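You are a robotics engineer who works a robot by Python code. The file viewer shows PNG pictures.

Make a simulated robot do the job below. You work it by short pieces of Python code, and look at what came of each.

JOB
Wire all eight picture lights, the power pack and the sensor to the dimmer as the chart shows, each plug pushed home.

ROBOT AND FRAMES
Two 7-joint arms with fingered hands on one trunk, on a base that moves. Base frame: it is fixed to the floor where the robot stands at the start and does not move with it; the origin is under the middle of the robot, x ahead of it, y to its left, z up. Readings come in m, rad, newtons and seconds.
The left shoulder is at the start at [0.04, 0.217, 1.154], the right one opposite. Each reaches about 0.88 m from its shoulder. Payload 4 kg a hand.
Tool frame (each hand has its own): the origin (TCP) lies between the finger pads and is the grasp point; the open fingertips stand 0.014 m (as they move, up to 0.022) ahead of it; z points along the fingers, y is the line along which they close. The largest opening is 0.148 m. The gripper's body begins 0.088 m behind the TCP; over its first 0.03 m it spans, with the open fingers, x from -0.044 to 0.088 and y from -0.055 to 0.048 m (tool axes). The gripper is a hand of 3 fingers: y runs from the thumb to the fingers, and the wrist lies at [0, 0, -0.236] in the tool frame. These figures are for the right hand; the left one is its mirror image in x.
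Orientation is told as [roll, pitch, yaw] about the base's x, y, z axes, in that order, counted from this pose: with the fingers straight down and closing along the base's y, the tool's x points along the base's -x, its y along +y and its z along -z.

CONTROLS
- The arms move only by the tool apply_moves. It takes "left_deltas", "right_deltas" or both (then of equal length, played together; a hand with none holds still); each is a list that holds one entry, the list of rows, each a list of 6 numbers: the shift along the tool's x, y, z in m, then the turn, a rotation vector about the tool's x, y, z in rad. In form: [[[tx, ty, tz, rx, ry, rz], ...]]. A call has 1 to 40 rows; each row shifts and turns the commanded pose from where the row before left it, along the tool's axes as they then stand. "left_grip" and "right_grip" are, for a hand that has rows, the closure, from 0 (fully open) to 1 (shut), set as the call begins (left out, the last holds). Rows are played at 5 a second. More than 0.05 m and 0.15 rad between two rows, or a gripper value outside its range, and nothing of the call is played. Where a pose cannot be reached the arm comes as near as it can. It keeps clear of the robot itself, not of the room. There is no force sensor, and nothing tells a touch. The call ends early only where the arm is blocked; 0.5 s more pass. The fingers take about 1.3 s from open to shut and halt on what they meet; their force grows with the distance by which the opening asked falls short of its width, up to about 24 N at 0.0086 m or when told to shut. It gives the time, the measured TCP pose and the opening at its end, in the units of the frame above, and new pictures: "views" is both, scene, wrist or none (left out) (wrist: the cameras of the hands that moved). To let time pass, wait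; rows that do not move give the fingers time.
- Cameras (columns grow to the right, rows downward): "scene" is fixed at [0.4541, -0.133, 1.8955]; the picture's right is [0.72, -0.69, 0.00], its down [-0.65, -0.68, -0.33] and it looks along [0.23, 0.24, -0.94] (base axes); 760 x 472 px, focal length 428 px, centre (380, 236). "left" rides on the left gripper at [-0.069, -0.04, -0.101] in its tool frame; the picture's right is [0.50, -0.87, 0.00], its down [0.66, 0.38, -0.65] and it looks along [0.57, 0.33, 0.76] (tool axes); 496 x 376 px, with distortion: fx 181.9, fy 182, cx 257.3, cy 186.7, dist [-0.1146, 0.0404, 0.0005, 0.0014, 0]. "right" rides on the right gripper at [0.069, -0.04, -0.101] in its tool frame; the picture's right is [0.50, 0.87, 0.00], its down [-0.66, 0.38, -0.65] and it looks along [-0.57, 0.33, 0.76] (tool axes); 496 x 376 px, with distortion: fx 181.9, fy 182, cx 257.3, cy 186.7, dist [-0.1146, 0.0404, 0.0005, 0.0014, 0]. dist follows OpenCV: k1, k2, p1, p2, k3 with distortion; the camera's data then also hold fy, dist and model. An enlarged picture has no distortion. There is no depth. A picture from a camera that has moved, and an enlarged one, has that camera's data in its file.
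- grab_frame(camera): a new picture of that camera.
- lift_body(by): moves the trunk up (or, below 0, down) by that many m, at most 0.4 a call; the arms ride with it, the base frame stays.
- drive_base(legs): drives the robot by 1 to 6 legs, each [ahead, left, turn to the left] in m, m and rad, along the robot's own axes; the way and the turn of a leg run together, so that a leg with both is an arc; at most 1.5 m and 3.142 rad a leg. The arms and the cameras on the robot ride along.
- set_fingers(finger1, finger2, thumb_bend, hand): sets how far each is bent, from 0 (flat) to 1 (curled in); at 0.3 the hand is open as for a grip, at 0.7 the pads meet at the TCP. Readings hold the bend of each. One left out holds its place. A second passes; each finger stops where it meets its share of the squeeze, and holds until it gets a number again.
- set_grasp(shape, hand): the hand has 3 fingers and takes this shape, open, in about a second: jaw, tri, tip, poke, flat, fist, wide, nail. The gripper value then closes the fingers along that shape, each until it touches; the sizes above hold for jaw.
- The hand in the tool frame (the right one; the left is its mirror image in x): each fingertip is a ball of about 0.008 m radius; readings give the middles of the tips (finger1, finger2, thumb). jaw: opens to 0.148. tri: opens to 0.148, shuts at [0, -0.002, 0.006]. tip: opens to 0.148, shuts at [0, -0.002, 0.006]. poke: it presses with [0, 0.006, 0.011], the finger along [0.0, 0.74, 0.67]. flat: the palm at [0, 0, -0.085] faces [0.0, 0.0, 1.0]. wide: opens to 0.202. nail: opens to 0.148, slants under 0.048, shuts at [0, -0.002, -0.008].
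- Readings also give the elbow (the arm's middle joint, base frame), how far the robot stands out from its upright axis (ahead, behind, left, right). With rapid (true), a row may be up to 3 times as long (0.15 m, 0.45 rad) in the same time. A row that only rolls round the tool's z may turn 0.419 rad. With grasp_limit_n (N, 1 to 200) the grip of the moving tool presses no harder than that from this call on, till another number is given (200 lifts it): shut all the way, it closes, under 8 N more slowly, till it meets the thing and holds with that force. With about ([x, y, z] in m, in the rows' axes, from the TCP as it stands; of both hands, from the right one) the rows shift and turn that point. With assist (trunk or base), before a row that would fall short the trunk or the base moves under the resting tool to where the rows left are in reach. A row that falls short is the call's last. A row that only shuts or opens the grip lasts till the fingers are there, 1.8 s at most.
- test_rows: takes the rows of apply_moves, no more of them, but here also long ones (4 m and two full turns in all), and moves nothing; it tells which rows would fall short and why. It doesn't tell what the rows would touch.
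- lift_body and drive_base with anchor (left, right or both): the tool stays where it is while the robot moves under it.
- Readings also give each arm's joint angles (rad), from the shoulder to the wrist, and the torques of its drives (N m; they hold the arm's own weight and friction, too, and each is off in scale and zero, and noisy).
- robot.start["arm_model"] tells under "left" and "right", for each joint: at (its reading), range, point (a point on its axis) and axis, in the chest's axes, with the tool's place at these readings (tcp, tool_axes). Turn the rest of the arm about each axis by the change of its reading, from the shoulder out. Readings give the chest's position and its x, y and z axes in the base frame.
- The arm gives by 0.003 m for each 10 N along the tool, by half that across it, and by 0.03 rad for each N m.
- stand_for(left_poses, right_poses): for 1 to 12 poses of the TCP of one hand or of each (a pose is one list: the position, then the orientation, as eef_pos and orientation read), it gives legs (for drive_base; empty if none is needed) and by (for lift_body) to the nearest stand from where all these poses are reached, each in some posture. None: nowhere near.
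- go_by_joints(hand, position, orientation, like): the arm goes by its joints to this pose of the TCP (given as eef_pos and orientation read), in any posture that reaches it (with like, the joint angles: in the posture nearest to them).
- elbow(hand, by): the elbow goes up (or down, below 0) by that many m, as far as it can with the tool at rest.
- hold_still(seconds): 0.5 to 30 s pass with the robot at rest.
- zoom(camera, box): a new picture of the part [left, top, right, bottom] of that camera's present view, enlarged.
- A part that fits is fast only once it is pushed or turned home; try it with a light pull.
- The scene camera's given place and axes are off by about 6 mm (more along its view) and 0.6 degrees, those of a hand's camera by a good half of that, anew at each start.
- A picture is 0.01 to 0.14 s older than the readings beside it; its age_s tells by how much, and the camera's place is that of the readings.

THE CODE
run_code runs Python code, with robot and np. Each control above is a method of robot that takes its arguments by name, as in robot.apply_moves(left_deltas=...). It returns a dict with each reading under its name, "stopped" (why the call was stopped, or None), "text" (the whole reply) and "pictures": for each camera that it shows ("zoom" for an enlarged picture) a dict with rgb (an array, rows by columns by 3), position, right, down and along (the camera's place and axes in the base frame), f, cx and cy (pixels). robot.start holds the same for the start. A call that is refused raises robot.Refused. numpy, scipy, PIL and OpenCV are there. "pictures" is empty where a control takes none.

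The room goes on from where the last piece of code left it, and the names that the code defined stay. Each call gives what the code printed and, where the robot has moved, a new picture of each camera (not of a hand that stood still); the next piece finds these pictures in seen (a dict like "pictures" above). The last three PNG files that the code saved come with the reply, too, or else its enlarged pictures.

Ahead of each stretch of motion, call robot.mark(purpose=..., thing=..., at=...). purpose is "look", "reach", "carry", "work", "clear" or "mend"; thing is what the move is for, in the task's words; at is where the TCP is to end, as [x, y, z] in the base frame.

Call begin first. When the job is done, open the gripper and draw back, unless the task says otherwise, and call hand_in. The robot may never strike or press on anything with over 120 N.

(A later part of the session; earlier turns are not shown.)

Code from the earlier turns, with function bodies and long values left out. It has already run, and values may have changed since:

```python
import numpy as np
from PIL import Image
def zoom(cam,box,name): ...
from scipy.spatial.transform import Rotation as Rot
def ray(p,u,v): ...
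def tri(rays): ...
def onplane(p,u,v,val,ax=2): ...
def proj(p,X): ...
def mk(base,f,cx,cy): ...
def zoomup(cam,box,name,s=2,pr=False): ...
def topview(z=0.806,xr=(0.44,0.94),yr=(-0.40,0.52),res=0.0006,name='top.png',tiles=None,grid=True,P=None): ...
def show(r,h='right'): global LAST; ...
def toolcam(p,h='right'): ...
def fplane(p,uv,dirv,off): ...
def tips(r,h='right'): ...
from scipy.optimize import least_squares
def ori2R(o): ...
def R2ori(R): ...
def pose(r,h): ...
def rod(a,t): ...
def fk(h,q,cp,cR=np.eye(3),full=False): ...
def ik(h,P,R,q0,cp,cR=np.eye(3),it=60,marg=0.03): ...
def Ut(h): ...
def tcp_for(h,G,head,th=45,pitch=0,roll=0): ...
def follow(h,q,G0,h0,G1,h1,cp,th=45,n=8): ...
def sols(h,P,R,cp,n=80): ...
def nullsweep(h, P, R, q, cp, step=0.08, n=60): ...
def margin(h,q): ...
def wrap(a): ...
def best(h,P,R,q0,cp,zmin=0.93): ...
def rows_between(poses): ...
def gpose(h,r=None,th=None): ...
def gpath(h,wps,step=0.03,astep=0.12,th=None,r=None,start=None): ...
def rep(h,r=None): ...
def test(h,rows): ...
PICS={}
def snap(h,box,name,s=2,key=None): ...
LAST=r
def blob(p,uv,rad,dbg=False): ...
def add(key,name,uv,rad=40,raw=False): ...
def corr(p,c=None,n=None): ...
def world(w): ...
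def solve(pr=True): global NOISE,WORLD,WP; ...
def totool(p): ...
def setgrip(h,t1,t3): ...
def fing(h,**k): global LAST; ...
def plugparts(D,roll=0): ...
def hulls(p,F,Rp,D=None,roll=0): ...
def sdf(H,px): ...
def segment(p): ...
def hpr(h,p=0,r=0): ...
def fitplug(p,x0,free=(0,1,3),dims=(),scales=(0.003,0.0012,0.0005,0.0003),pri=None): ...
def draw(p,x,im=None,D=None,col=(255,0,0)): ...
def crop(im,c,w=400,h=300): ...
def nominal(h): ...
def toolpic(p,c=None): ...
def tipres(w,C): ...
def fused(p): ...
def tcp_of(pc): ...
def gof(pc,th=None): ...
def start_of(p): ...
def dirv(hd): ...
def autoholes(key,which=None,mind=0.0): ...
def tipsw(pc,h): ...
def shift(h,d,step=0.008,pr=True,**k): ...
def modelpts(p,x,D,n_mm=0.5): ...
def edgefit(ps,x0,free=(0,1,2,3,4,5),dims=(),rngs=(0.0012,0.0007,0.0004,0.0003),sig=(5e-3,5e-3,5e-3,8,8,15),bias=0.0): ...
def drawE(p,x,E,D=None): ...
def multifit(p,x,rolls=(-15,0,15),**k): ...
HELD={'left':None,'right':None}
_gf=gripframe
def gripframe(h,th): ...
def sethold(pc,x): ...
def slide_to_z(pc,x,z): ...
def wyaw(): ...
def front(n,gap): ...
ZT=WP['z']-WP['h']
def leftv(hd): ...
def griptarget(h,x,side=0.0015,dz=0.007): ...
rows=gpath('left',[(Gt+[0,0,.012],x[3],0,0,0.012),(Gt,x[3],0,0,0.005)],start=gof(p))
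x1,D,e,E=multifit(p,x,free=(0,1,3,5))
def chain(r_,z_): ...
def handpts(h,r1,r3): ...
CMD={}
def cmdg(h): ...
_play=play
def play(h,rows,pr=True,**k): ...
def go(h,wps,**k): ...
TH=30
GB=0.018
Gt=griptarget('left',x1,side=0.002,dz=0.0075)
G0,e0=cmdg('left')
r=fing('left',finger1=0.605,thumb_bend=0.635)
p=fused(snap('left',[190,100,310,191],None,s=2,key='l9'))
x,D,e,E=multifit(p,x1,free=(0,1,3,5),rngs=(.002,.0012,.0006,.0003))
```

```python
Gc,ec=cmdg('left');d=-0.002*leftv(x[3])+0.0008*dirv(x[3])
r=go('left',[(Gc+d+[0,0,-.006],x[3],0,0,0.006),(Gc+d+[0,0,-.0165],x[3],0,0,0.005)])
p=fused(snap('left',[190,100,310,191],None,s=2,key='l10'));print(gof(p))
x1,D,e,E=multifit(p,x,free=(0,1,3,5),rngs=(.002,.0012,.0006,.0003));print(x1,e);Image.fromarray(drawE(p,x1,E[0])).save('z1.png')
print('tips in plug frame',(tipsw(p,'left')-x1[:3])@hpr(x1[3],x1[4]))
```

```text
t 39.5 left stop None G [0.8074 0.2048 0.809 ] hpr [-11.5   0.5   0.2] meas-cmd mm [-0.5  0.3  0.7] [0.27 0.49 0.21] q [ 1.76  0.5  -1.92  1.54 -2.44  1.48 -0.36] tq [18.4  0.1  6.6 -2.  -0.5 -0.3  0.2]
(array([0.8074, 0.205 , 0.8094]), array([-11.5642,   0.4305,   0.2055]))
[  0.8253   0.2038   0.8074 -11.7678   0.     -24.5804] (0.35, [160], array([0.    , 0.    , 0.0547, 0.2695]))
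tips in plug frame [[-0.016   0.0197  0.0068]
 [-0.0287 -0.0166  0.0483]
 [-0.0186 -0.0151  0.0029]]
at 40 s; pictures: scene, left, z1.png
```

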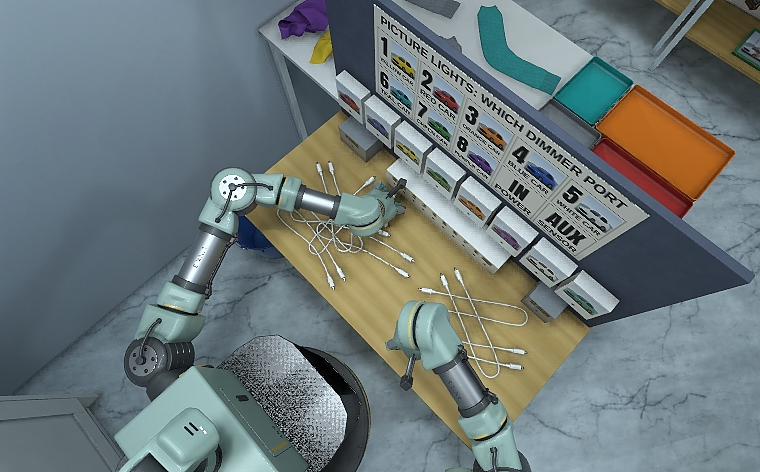

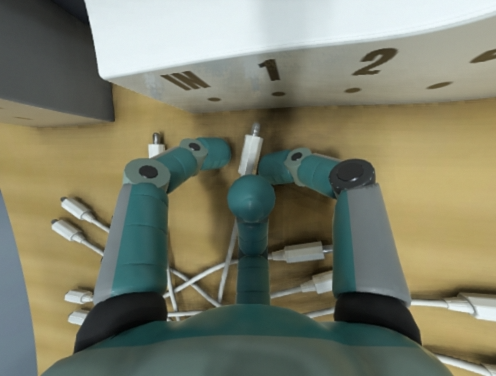

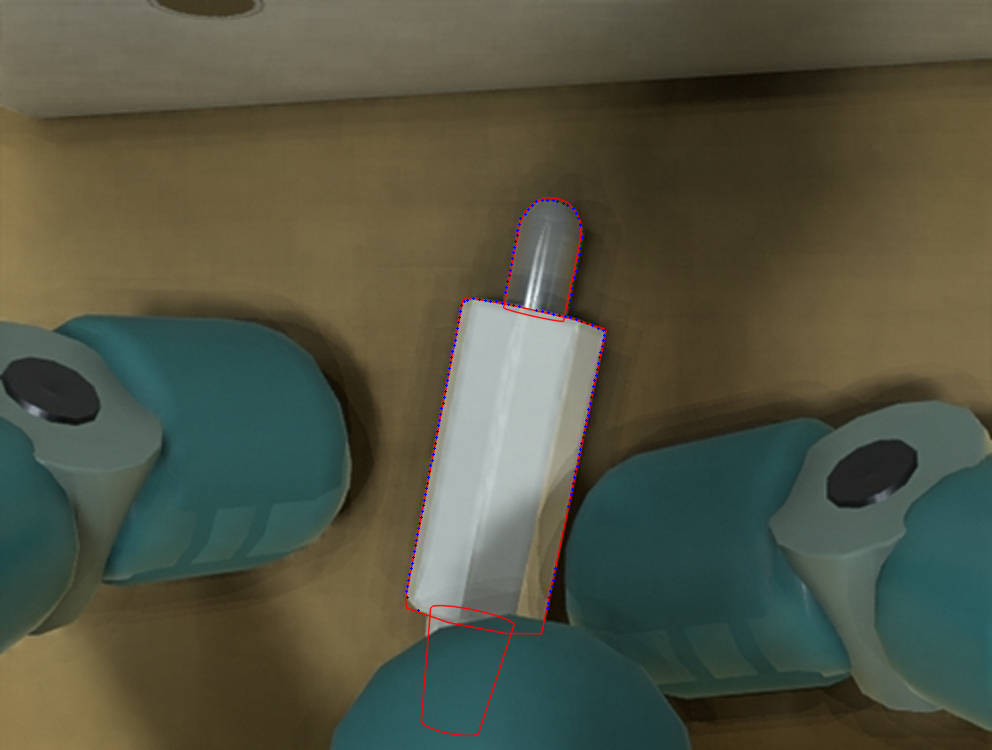

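```python
r=shift('left',[0,0,-0.001])
r=fing('left',finger1=0.675);rep('left');print(r['left_fingertips'],r['left_joint torques'])
p=fused(snap('left',[205,115,288,178],None,s=2,key='l11'));print(gof(p))
x2,D,e=fitplug(p,x1);x2,D,e,E=multifit(p,x2,free=(0,1,3,5));print(x2,e);Image.fromarray(drawE(p,x2,E[0])).save('z1.png')
print('tips in plug frame',(tipsw(p,'left')-x2[:3])@hpr(x2[3],x2[4]))
```

```text
t 40.3 left stop None G [0.8068 0.2046 0.8081] hpr [-11.6   0.4   0.2] meas-cmd mm [-1.1  0.1  0.8] [0.15 0.38 0.17] q [ 1.76  0.5  -1.92  1.54 -2.44  1.48 -0.36] tq [17.7  1.   6.1 -1.7 -0.3 -0.1  0.2]
bend [0.62, 1.0, 0.64] r [0.0201 0.0206 0.0105] z [ 0.0078 -0.0456 -0.004 ] pair dist 0.0295
t 41.2 left stop None G [0.8066 0.2064 0.8091] hpr [-11.51   0.31   0.36] q [1.761, 0.503, -1.918, 1.545, -2.438, 1.477, -0.358] elb [0.4984, 0.3672, 1.0681]
[[-0.0177, 0.0096, 0.0078], [-0.0183, -0.0095, -0.0456], [0.0004, -0.0105, -0.004]] [17.55, -0.31, 5.84, -1.29, -0.04, -0.18, 0.18]
(array([0.8068, 0.2062, 0.8089]), array([-11.5133,   0.2261,   0.3187]))
[  0.8246   0.2051   0.8074 -11.7976   0.     -24.5821] (0.21, [152], array([0.    , 0.    , 0.0604, 0.2876]))
tips in plug frame [[-0.0156  0.0142  0.0021]
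 [-0.0288 -0.0167  0.0478]
 [-0.0204 -0.0149  0.003 ]]
at 41 s; pictures: scene, left, z1.png
```

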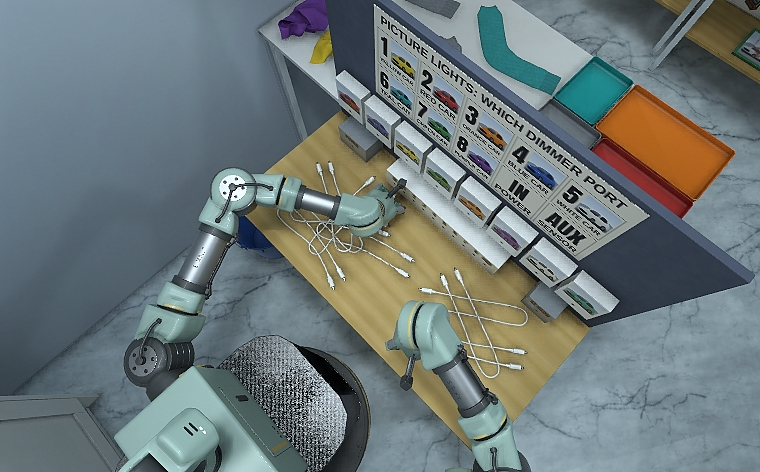

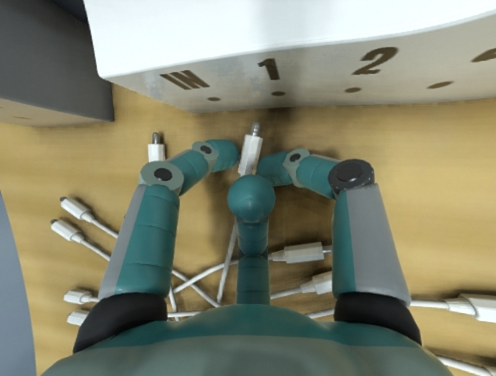

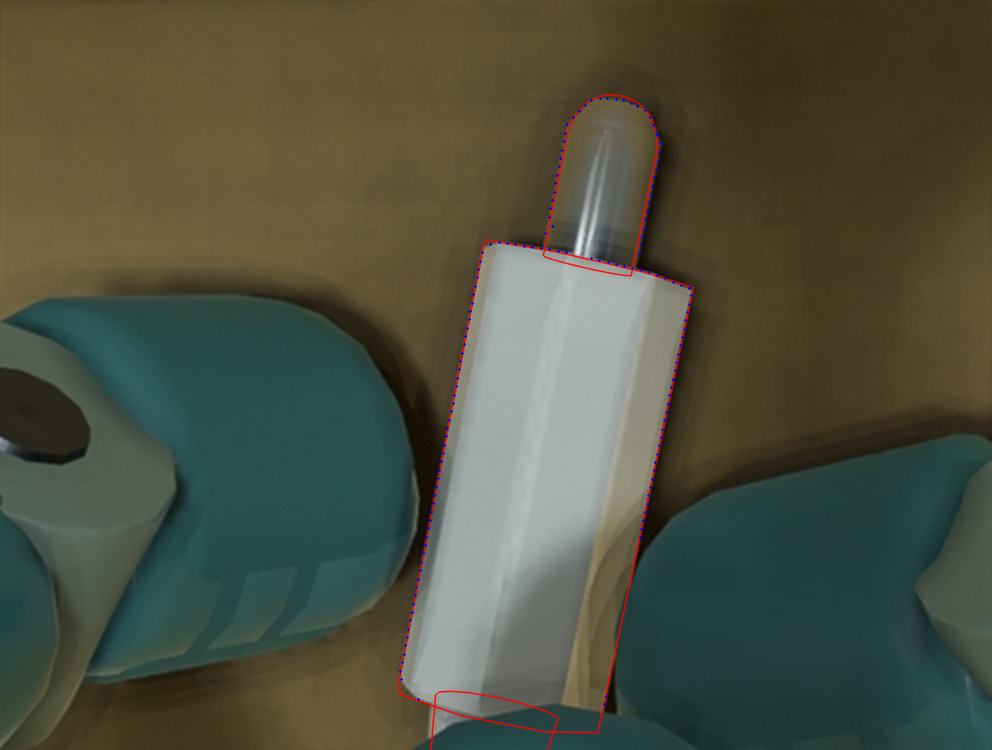

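```python
r=shift('left',[0,0,0.0015]);tips(r,'left');print(r['left_fingertips'])
p=fused(snap('left',[205,115,288,178],None,s=2,key='l12'));print(gof(p))
x2,D,e=fitplug(p,x2);x2,D,e,E=multifit(p,x2,free=(0,1,3,5));print(x2,e);Image.fromarray(drawE(p,x2,E[0])).save('z1.png')
print('tips in plug frame',(tipsw(p,'left')-x2[:3])@hpr(x2[3],x2[4]))
```

```text
t 42.1 left stop None G [0.8072 0.2048 0.8091] hpr [-11.5   0.3   0.4] meas-cmd mm [-0.6  0.3  0.2] [0.27 0.31 0.36] q [ 1.76  0.5  -1.92  1.54 -2.44  1.48 -0.36] tq [17.5  0.7  6.1 -1.2 -0.2 -0.2  0.2]
bend [0.64, 1.0, 0.63] r [0.0181 0.0206 0.0119] z [ 0.007  -0.0456 -0.0044] pair dist 0.0284
[[-0.0159, 0.0087, 0.007], [-0.0183, -0.0095, -0.0456], [-0.0001, -0.0119, -0.0044]]
(array([0.8073, 0.2051, 0.8093]), array([-11.5439,   0.3282,   0.3645]))
[  0.8242   0.202    0.8074 -12.0766   0.     -24.1842] (0.42, [128], array([0.    , 0.    , 0.0753, 0.3734]))
tips in plug frame [[-0.0162  0.0144  0.0023]
 [-0.0282 -0.0147  0.0482]
 [-0.0189 -0.0138  0.0041]]
at 42 s; pictures: scene, z1.png
```

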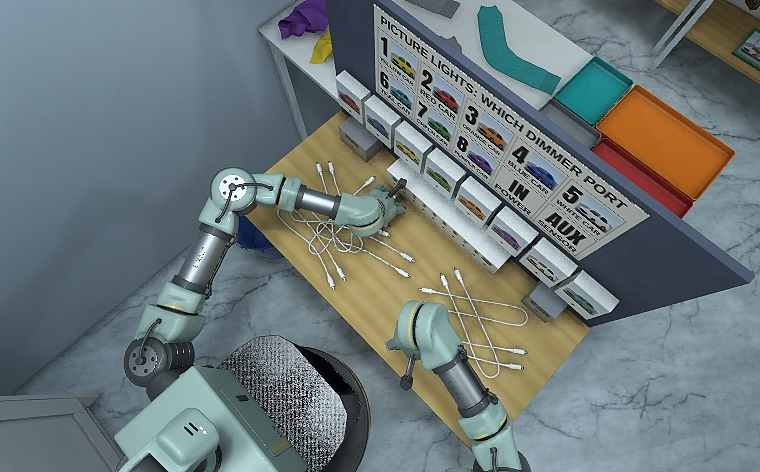

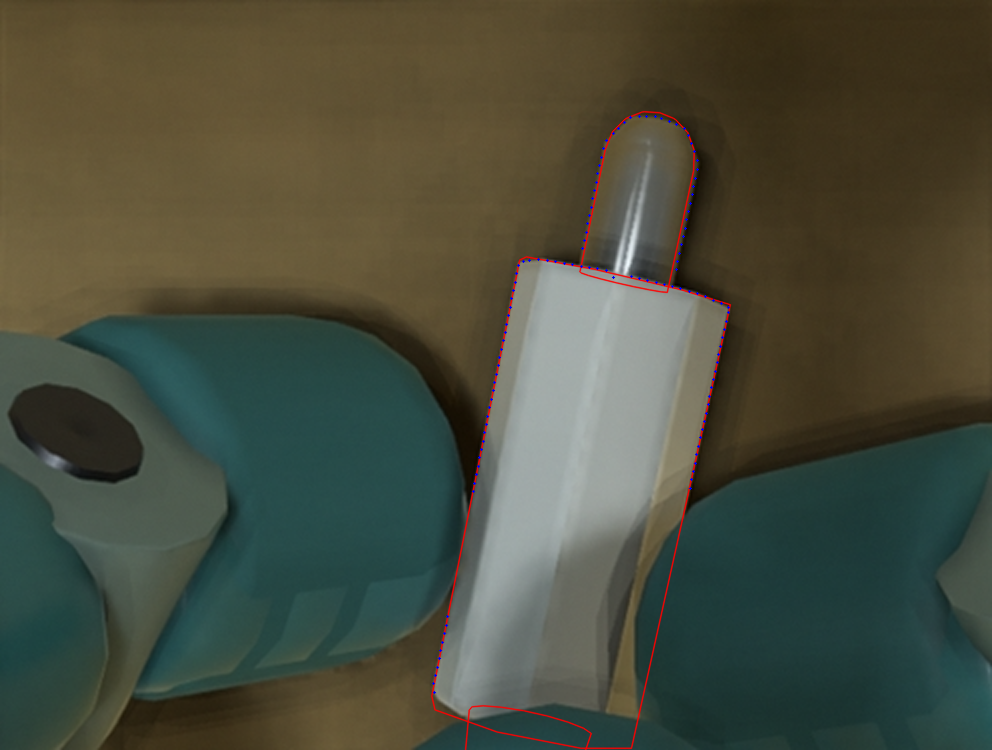

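```python
robot.mark(purpose='carry',thing='plug to the IN port',at=[0.82,0.222,0.83])
pA=p;xA=x2.copy()
r=shift('left',[0,0,0.008],0.003);tips(r,'left');print(r['left_fingertips'])
p=fused(snap('left',[205,115,288,178],None,s=2,key='l13'));print(gof(p))
x3=x2.copy();x3[2]+=gof(p)[0][2]-gof(pA)[0][2]
x3,D,e=fitplug(p,x3);x3,D,e,E=multifit(p,x3);print(x3,e);Image.fromarray(drawE(p,x3,E[0])).save('z1.png')
print('tips in plug frame',(tipsw(p,'left')-x3[:3])@hpr(x3[3],x3[4]))
print('before, free fit',multifit(pA,xA)[0])
```

```text
t 43.4 left stop None G [0.8078 0.2055 0.8165] hpr [-11.5   0.4   0.3] meas-cmd mm [-0.   1.  -0.3] [0.27 0.4  0.28] q [ 1.78  0.5  -1.92  1.54 -2.42  1.48 -0.37] tq [18.9  1.   6.7 -2.  -0.4 -0.3  0.1]
bend [0.65, 1.0, 0.63] r [0.0153 0.0206 0.0114] z [ 0.0084 -0.0456 -0.0062] pair dist 0.0277
[[-0.0133, 0.0076, 0.0084], [-0.0183, -0.0095, -0.0456], [0.0005, -0.0114, -0.0062]]
(array([0.8081, 0.2052, 0.8166]), array([-11.5604,   0.3745,   0.193 ]))
[  0.8233   0.2023   0.8117 -15.3679   2.1004 -34.1303] (0.18, [108], array([0.0001, 0.0001, 0.0004, 0.1218, 0.3739, 0.612 ]))
tips in plug frame [[-0.0155  0.0119  0.0021]
 [-0.0274 -0.0158  0.0503]
 [-0.0182 -0.0151  0.0076]]
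before, free fit [  0.8244   0.2024   0.8058 -11.9058   0.566  -21.1558]
at 44 s; pictures: scene, left, z1.png
```

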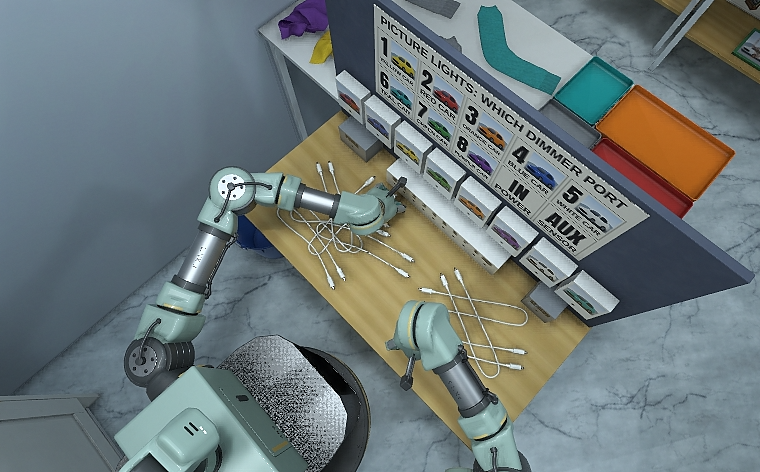

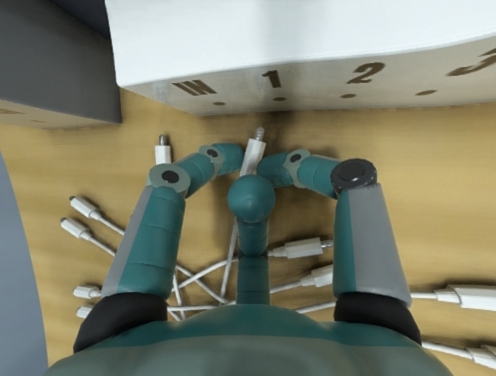

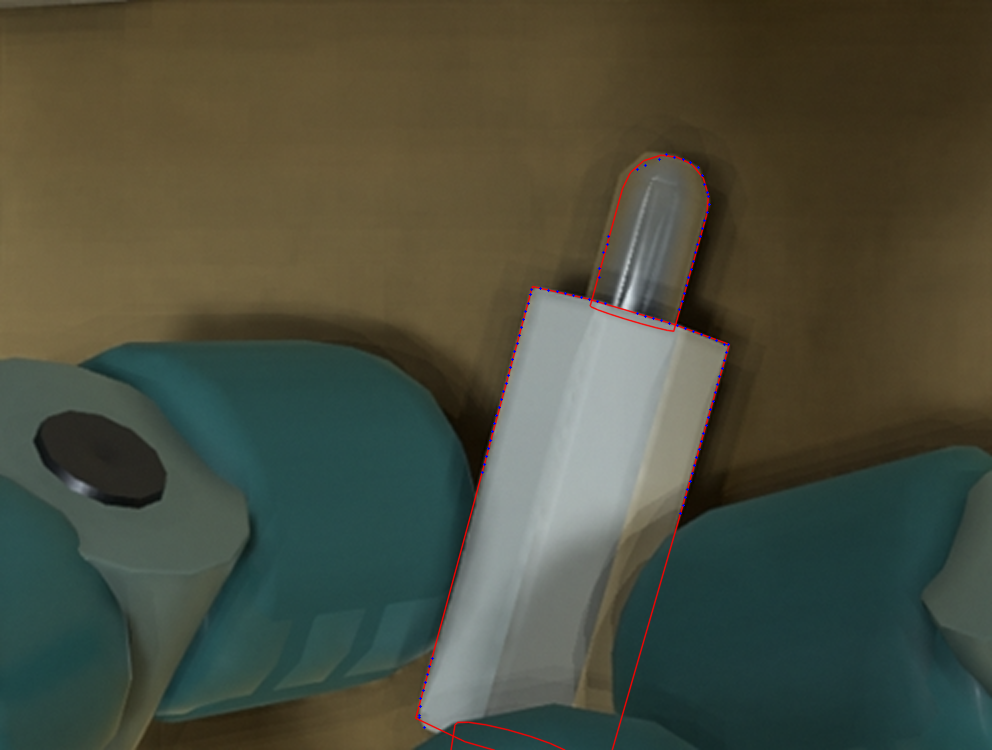

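```python
x3c=slide_to_z(p,x3,x3[2]+0.0016);x3c[4]-=0.57
sethold(p,x3c);print(cmdg('left'),gof(p))
r=go('left',[(front('IN',0.012)+[0,-0.008,-0.002],wyaw()-5,0,0,0.012),(front('IN',0.005),wyaw(),0,0,0.008)],astep=0.08);tips(r,'left');print(r['left_fingertips'])
w=snap('left',[150,30,496,250],None,s=2,key='l14w');print(autoholes('l14w'))
p=fused(snap('left',[205,105,288,168],None,s=2,key='l14'));G,e=gof(p);print(G,e)
x4=np.r_[G,e[0],e[1],x3[5]]
x4,D,e=fitplug(p,x4);x4,D,e,E=multifit(p,x4);print(x4,e);Image.fromarray(drawE(p,x4,E[0])).save('z1.png')
print('tips in plug frame',(tipsw(p,'left')-x4[:3])@hpr(x4[3],x4[4]))
b=snap('scene',[360,155,420,200],'z3.png',s=1,key='s14')
```

```text
(array([0.8229, 0.2012, 0.8136]), array([-15.5906,   1.1439,  -0.1677])) (array([0.8232, 0.2019, 0.8133]), array([-15.3679,   1.5304,   0.    ]))
t 44.9 left stop None G [0.8305 0.2238 0.8292] hpr [0.6 0.2 0.3] meas-cmd mm [0.1 1.9 0.2] [-0.03  0.22  0.26] q [ 1.8   0.42 -1.94  1.43 -2.44  1.64 -0.24] tq [19.9  1.2  6.  -1.8 -0.6 -0.2  0.2]
bend [0.67, 1.0, 0.64] r [0.0123 0.0206 0.0119] z [ 0.0055 -0.0456 -0.0044] pair dist 0.0233
[[-0.011, 0.0055, 0.0055], [-0.0183, -0.0095, -0.0456], [0.001, -0.0119, -0.0044]]
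[('3', array([829.3623, 460.8696]))]
[0.8307 0.2226 0.8292] [0.6444 0.1981 0.2592]
[ 0.8147  0.2299  0.8292  8.0406  0.0417 -0.0461] (0.02, [5], array([ 0.0005,  0.0013,  0.0048,  4.0753,  7.7869, 14.9775]))
tips in plug frame [[-0.0008  0.001   0.0021]
 [-0.0137 -0.0216  0.0491]
 [-0.0041 -0.0219  0.0045]]
at 45 s; pictures: scene, left, z1.png, z3.png
```

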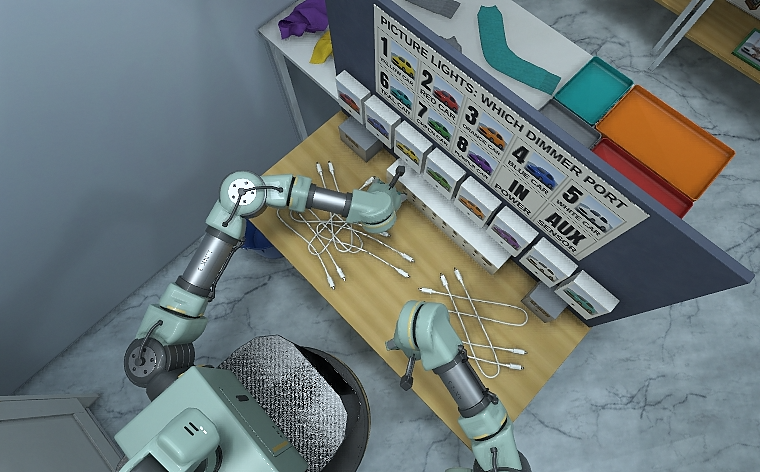

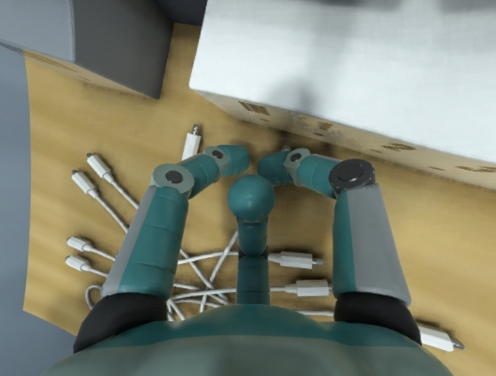

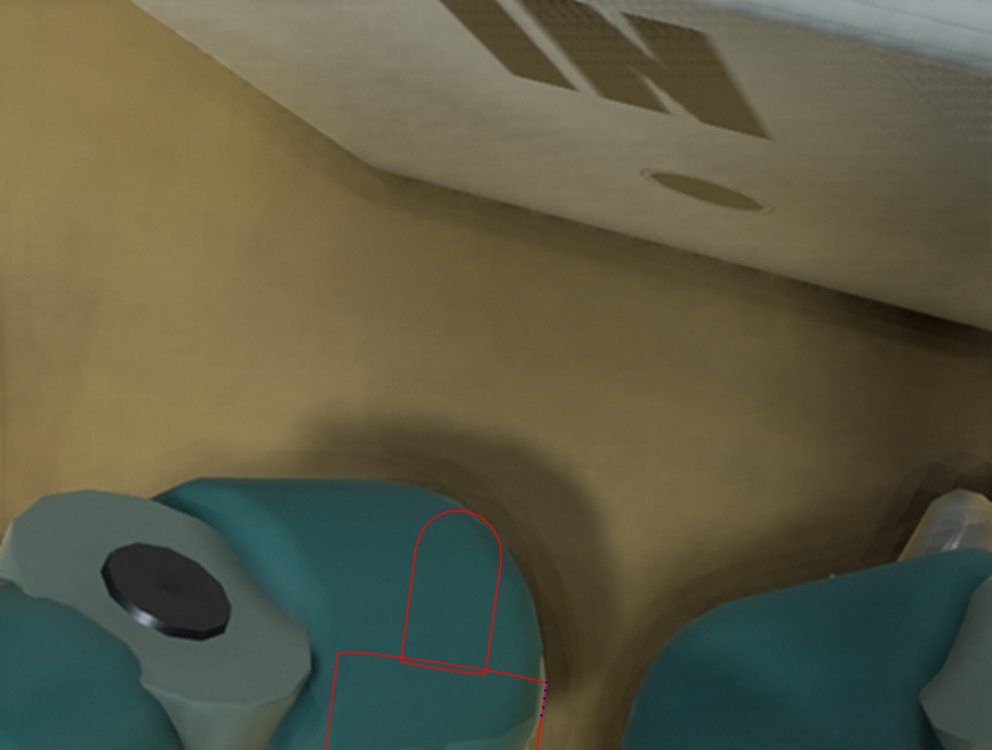

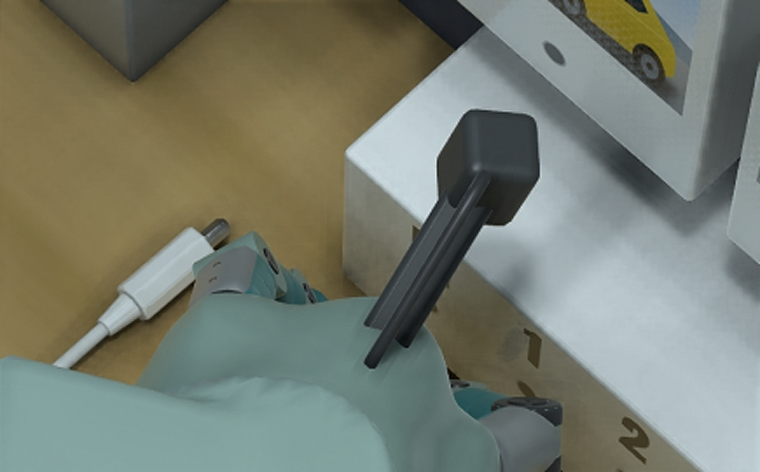

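```python
HELD['left']=None
def angs(key,dirv_,mid,dist,i,off=0.0095):
    p=PICS[key];pt=toolpic(p);dv=np.array(dirv_)
    d=fplane(pt,dist,dv,off);t=p['tips'][i];t=np.array([t[:2]@dv,t[2]]);A=lambda a,b:(round(np.degrees(np.arctan2(a[0]-b[0],b[1]-a[1]))),round(np.linalg.norm(a-b)*1000,1))
    if mid is None:print(key,i,'dist',d.round(4),'tip',t.round(4),'distal',A(d,t));return
    m=fplane(pt,mid,dv,off+.001);print(key,i,'mid',m.round(4),'dist',d.round(4),'tip',t.round(4),'middle',A(m,d),'distal',A(d,t))
F1=(-.866,.5);TB=(0,-1)
angs('l0',F1,(125,871),(393,737),0);angs('l2',F1,(88,908),(388,761),0);angs('l9',F1,None,(52,391),0);angs('l12',F1,None,(76,432),0);angs('l13',F1,None,(100,458),0);angs('l14',F1,None,(167,591),0)
angs('l0',TB,(1288,865),(989,770),2);angs('l1',TB,(1176,887),(905,805),2);angs('l2',TB,(1420,882),(1061,760),2);angs('l4',TB,None,(867,837),2);angs('l9',TB,None,(870,472),2);angs('l7',TB,None,(692,526),2)
a=snap('left',[222,135,305,198],'z1.png',s=2)
b=snap('right',[205,130,330,225],'z2.png',s=2)
T=topview(name='z3.png',xr=(0.48,0.88),yr=(-0.05,0.5),res=0.0005)
```

```text
l0 0 mid [ 0.0525 -0.0442] dist [ 0.0417 -0.0129] tip [0.0269 0.0068] middle (19, np.float64(33.1)) distal (37, np.float64(24.7))
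l2 0 mid [ 0.0486 -0.0431] dist [ 0.0365 -0.0128] tip [0.0215 0.0063] middle (22, np.float64(32.7)) distal (38, np.float64(24.3))
l9 0 dist [ 0.0413 -0.0135] tip [0.0266 0.0057] distal (37, np.float64(24.1))
l12 0 dist [ 0.0329 -0.0109] tip [0.0181 0.007 ] distal (39, np.float64(23.2))
l13 0 dist [ 0.0314 -0.0121] tip [0.0153 0.0084] distal (38, np.float64(26.1))
l14 0 dist [ 0.0285 -0.011 ] tip [0.0123 0.0055] distal (44, np.float64(23.2))
l0 2 mid [ 0.0534 -0.044 ] dist [ 0.0372 -0.0154] tip [ 0.0186 -0.0015] middle (29, np.float64(32.8)) distal (53, np.float64(23.2))
l1 2 mid [ 0.0464 -0.0419] dist [ 0.0284 -0.0148] tip [ 0.0086 -0.001 ] middle (34, np.float64(32.6)) distal (55, np.float64(24.1))
l2 2 mid [ 0.0549 -0.0448] dist [ 0.0397 -0.0154] tip [ 0.0222 -0.0006] middle (27, np.float64(33.1)) distal (50, np.float64(22.9))
l4 2 dist [ 0.0222 -0.0136] tip [0.0035 0.0012] distal (52, np.float64(23.8))
l9 2 dist [ 0.0319 -0.0158] tip [ 0.0118 -0.0027] distal (57, np.float64(24.0))
l7 2 dist [ 0.0284 -0.016 ] tip [ 0.0102 -0.0032] distal (55, np.float64(22.3))
at 45 s; pictures: z1.png, z2.png, z3.png
```

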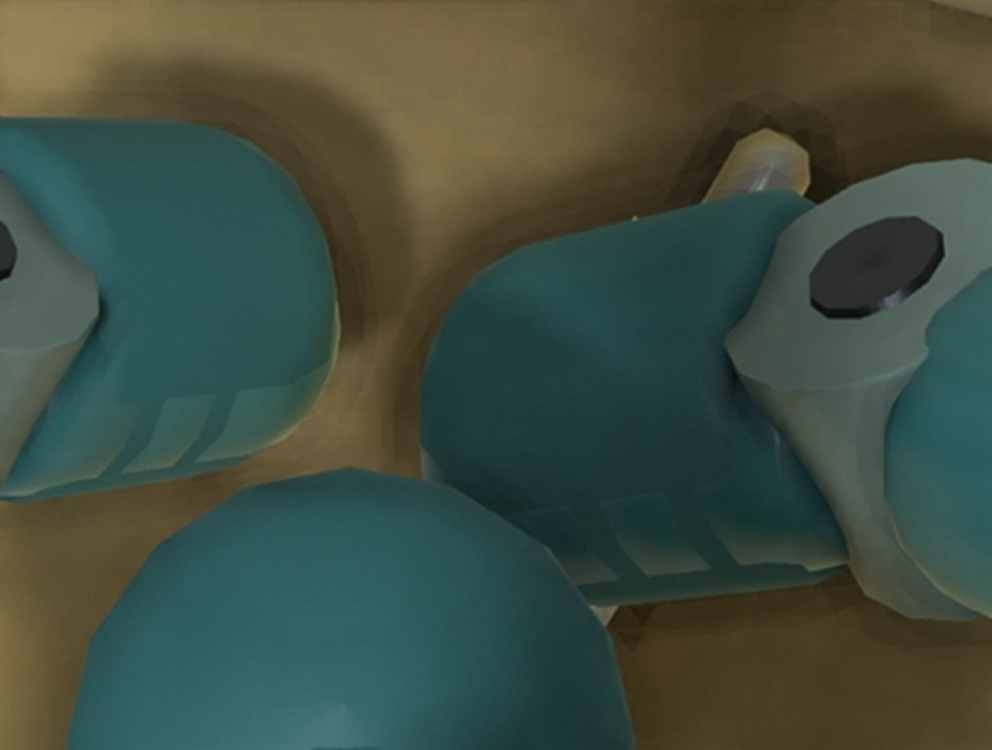

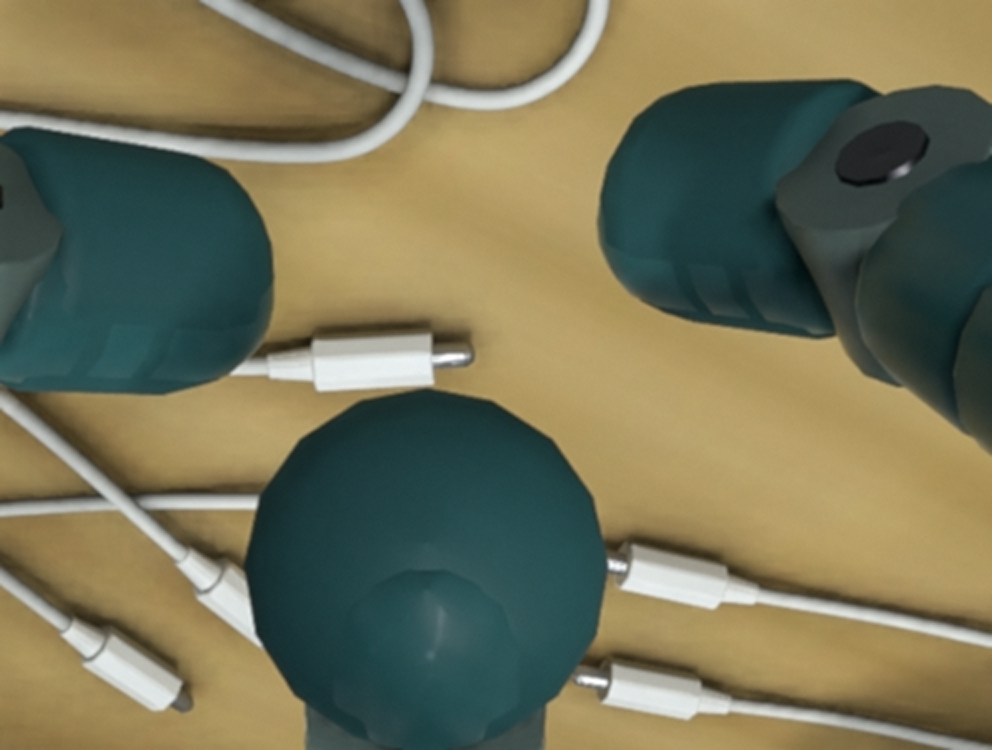

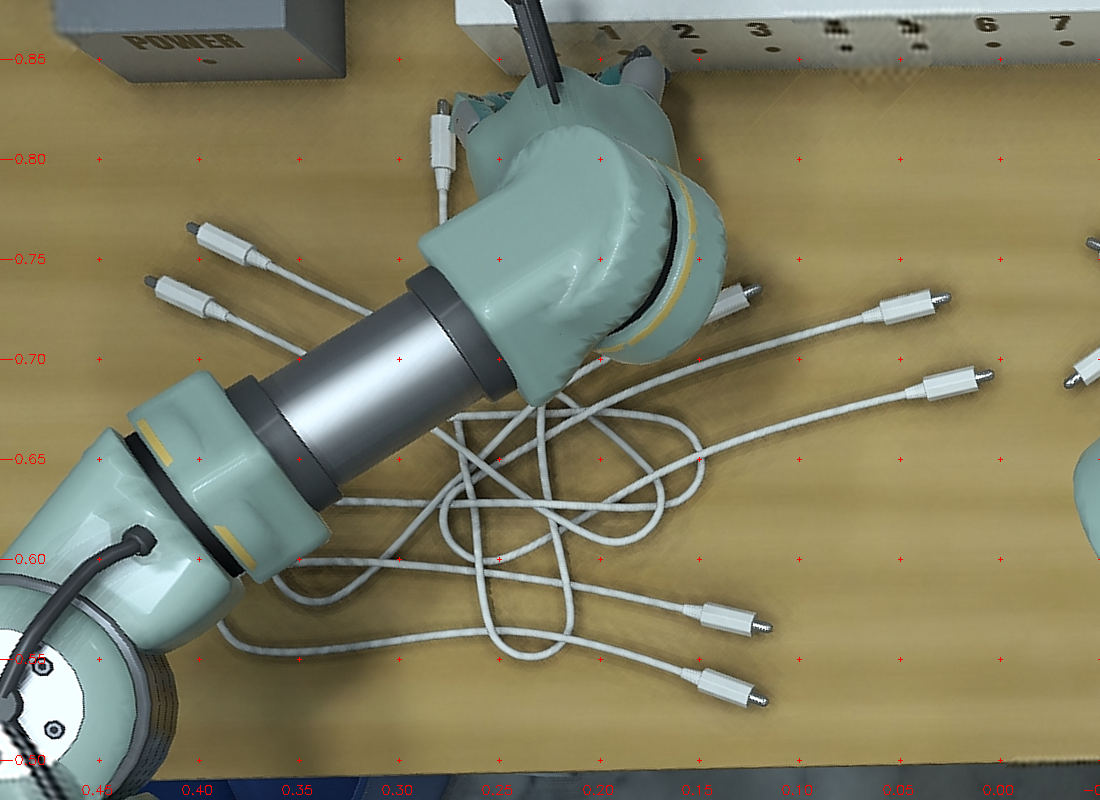

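```python
robot.mark(purpose='mend',thing='pinch shape for the plugs (right hand)',at=list(LAST['right_eef_pos']))
r=robot.apply_moves(right_deltas=[[[0,0,0,0,0,0]]],right_grip=0.85);LAST=r;print(r['right_shape']);tips(r,'right')
snap('right',[150,110,370,277],'z1.png',s=2,key='rn1')
r=fing('right',finger2=1.0)
r=robot.hold_still(seconds=0.5);LAST=r;tips(r,'right')
snap('right',[150,110,370,277],'z2.png',s=2,key='rn2')
```

```text
nail
bend [0.7, 0.7, 0.57] r [0.0191 0.0187 0.0193] z [-0.0081 -0.008  -0.0082] pair dist 0.0336
bend [0.7, 0.96, 0.57] r [0.0191 0.016  0.0193] z [-0.0081 -0.0405 -0.0082] pair dist 0.0336
bend [0.7, 1.0, 0.57] r [0.0191 0.0204 0.0193] z [-0.0081 -0.0451 -0.0082] pair dist 0.0336
at 48 s; pictures: scene, right, z1.png, z2.png
```

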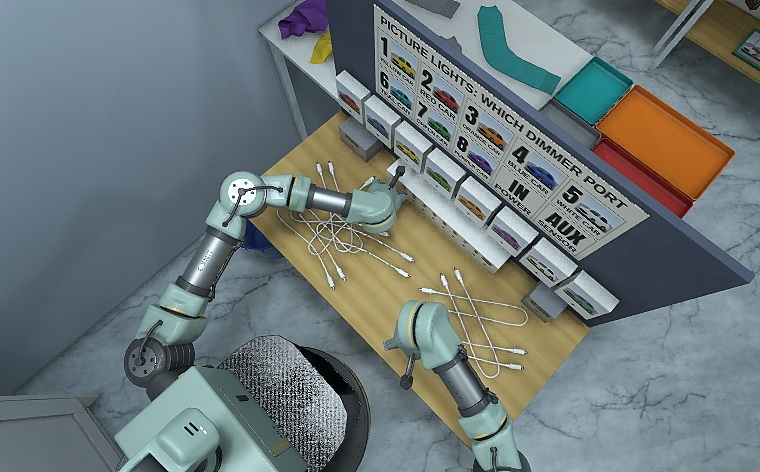

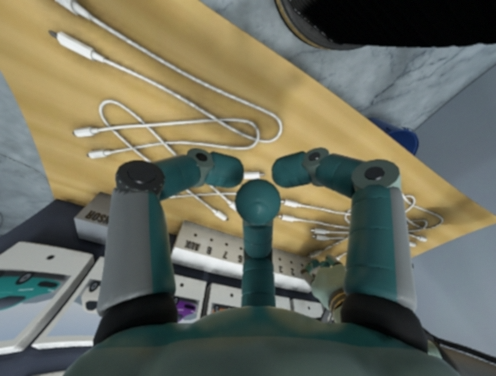

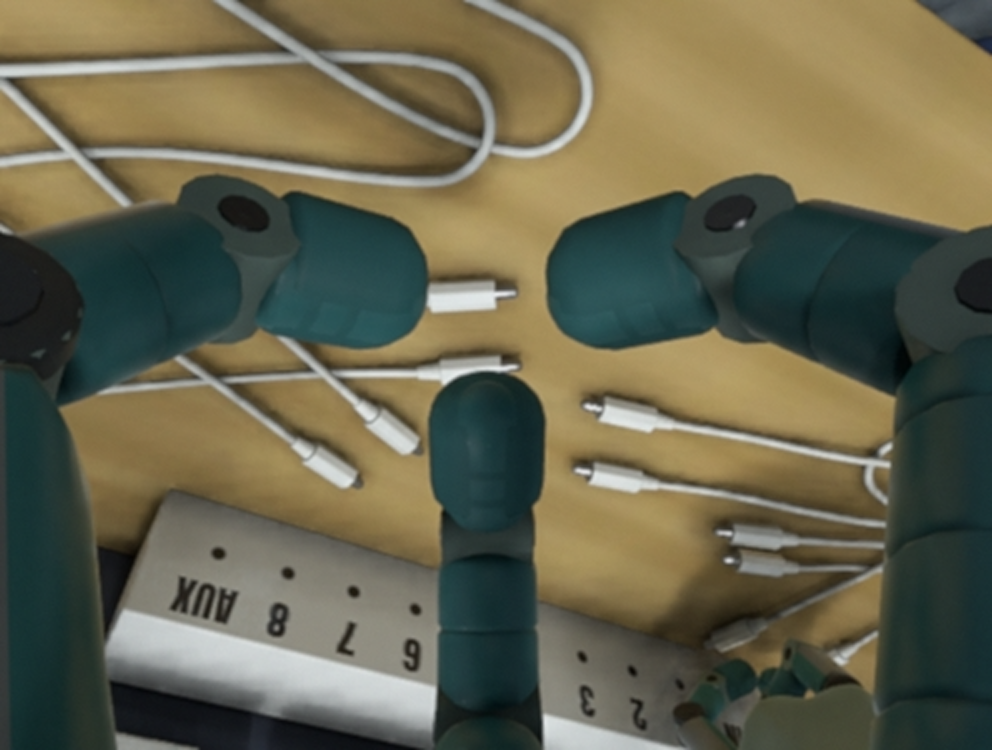

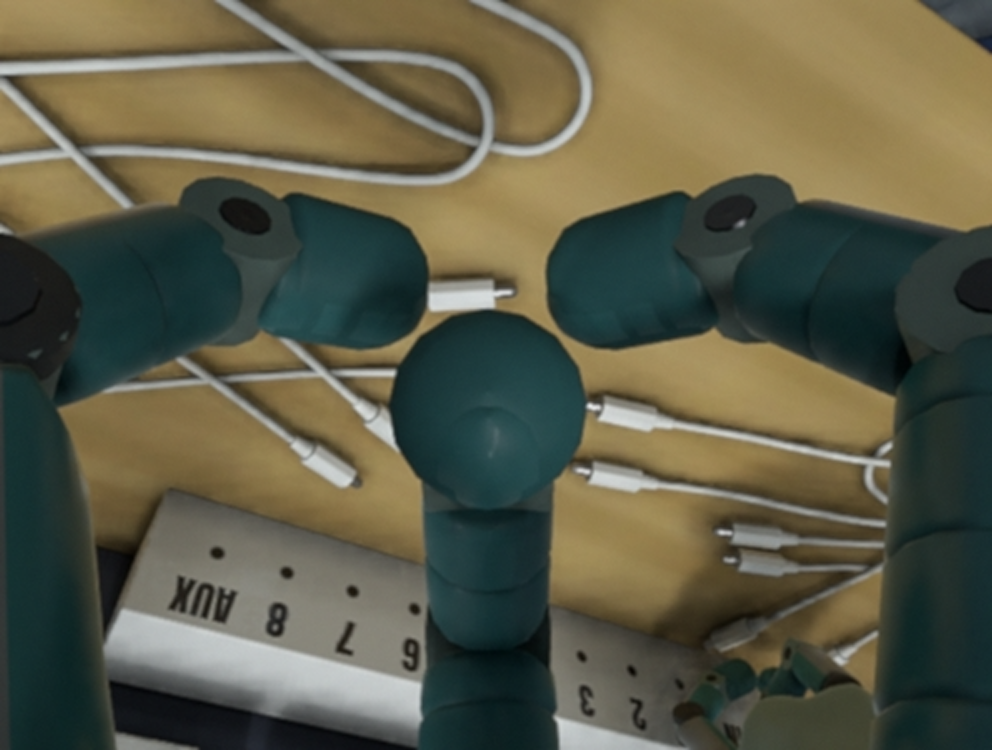

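```python
robot.mark(purpose='mend',thing='dropped plug for the IN port',at=[0.807,0.207,0.81])
setgrip('left',[-.866*.018,.5*.018,.0068],[0,-.012,-.003])
xg=np.array([0.824,0.203,ZT+.006,-14,0,0]);Gt=griptarget('left',xg,side=0.002,dz=0.0082)
r=fing('left',finger1=0.605,thumb_bend=0.635)
r=go('left',[(Gt+[0,0,.018],xg[3],0,0,0.012)],astep=0.1,grasp_limit_n=20)
def findplug(h,xg,key,box=(190,100,310,191),name='z1.png',z=None):
    p=fused(snap(h,box,None,s=2,key=key));x=np.array(xg,float)
    x,D,e=fitplug(p,x);x,D,e,E=multifit(p,x,free=(0,1,3,5));print('plug',x,e[:2],'G',gof(p));
    if name:Image.fromarray(drawE(p,x,E[0])).save(name)
    print('tips in plug frame',(((tipsw(p,h)-x[:3])@hpr(x[3],x[4]))*1000).round(1).tolist());return p,x
p,x=findplug('left',xg,'l15')
```

```text
bend [0.61, 1.0, 0.64] r [0.0251 0.0206 0.0119] z [ 0.0052 -0.0456 -0.0044] pair dist 0.0348
t 50.4 left stop None G [0.806  0.2054 0.8282] hpr [-13.9   0.2   0.1] meas-cmd mm [-0.  -0.   0.6] [0.08 0.15 0.08] q [ 1.8   0.49 -1.94  1.57 -2.46  1.52 -0.33] tq [18.2  0.9  6.7 -1.7 -0.4 -0.3  0.1]
plug [  0.825    0.205    0.8074 -13.5333   0.     -25.7286] (0.23, [148]) G (array([0.8057, 0.2055, 0.8278]), array([-13.8622,   0.0861,   0.1504]))
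tips in plug frame [[-17.2, 16.9, 25.5], [-29.7, -20.9, 65.5], [-17.1, -18.1, 19.3]]
at 50 s; pictures: scene, left, z1.png
```

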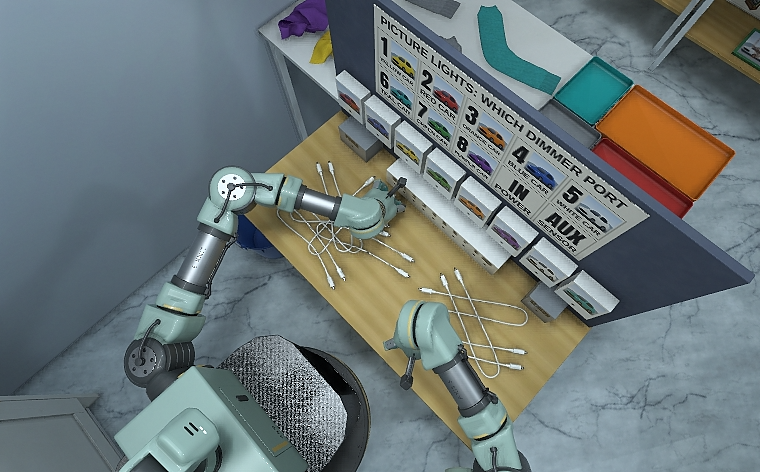

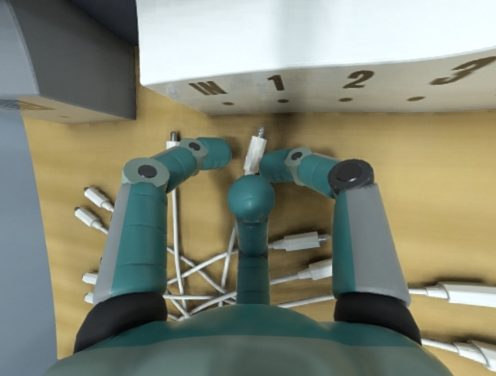

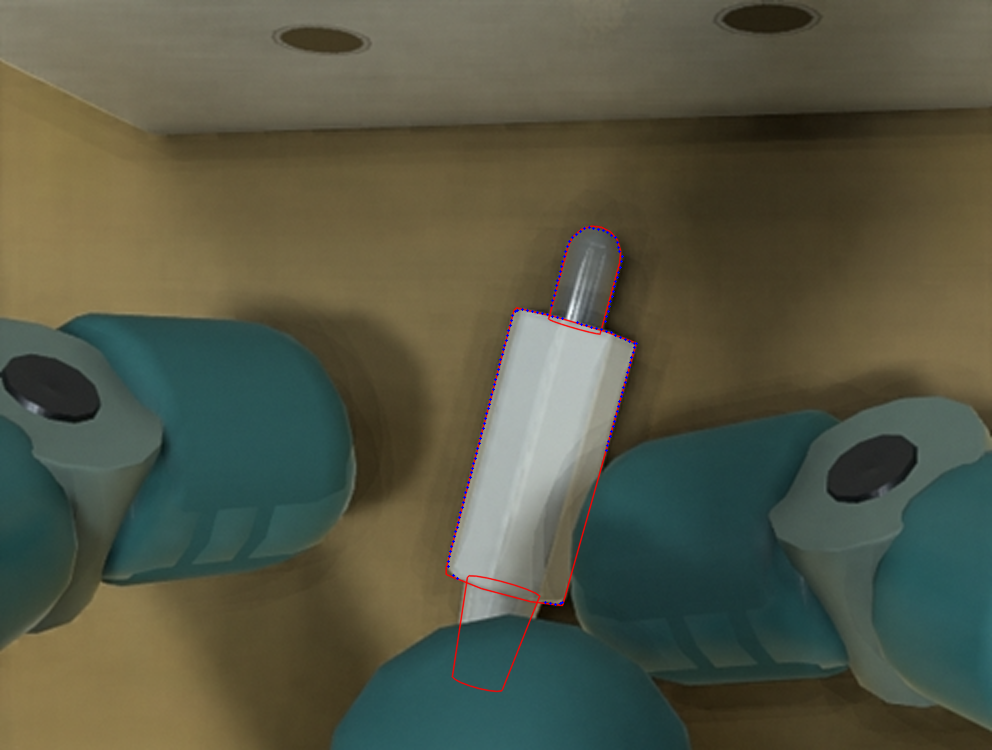

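```python
Gc,ec=cmdg('left');d=0.003*leftv(x[3])
r=go('left',[(Gc+d+[0,0,-.008],x[3],0,-1,0.008),(Gc+d+[0,0,-.0185],x[3],0,-1.5,0.005)])
HB=(205,115,288,178)
pa,xa=findplug('left',x,'l16',box=HB,name=None)
r=fing('left',finger1=0.74);rep('left');print(r['left_fingertips'],r['left_joint torques'])
pb,xb=findplug('left',xa,'l17',box=HB,name=None)
Image.fromarray(np.hstack([pa['rgb'][:,150:900],pb['rgb'][:,150:900]])).save('z1.png')
```

```text
t 51.7 left stop None G [0.8055 0.2092 0.8104] hpr [-13.4  -0.   -1.2] meas-cmd mm [-1.2  0.9  1.3] [ 0.15 -0.02  0.32] q [ 1.76  0.5  -1.93  1.56 -2.47  1.49 -0.3 ] tq [18.1  0.9  6.4 -1.4 -0.6 -0.3  0.2]
plug [  0.824    0.2048   0.8074 -13.4723   0.     -25.7862] (0.24, [150]) G (array([0.8051, 0.2089, 0.81  ]), array([-13.3442,   0.0296,  -1.1911]))
tips in plug frame [[-17.8, 20.5, 7.2], [-30.1, -16.4, 48.0], [-19.6, -14.2, 2.8]]
bend [0.66, 1.0, 0.63] r [0.0147 0.0206 0.0113] z [ 0.0076 -0.0456 -0.0062] pair dist 0.0277
t 53.1 left stop None G [0.8054 0.2076 0.812 ] hpr [-13.44  -0.19  -1.02] q [1.768, 0.503, -1.929, 1.564, -2.471, 1.496, -0.304] elb [0.4978, 0.3635, 1.0696]
[[-0.0114, 0.0093, 0.0076], [-0.0183, -0.0095, -0.0456], [0.001, -0.0113, -0.0062]] [16.55, 0.57, 5.3, -1.29, 0.16, 0.14, 0.22]
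plug [  0.8217   0.2051   0.8074 -15.6259   0.     -22.8552] (0.44, [107]) G (array([0.8053, 0.2081, 0.8119]), array([-13.5038,  -0.1609,  -0.9765]))
tips in plug frame [[-19.3, 10.5, 1.2], [-26.9, -17.9, 49.8], [-18.6, -16.6, 6.7]]
at 53 s; pictures: scene, left, z1.png
```

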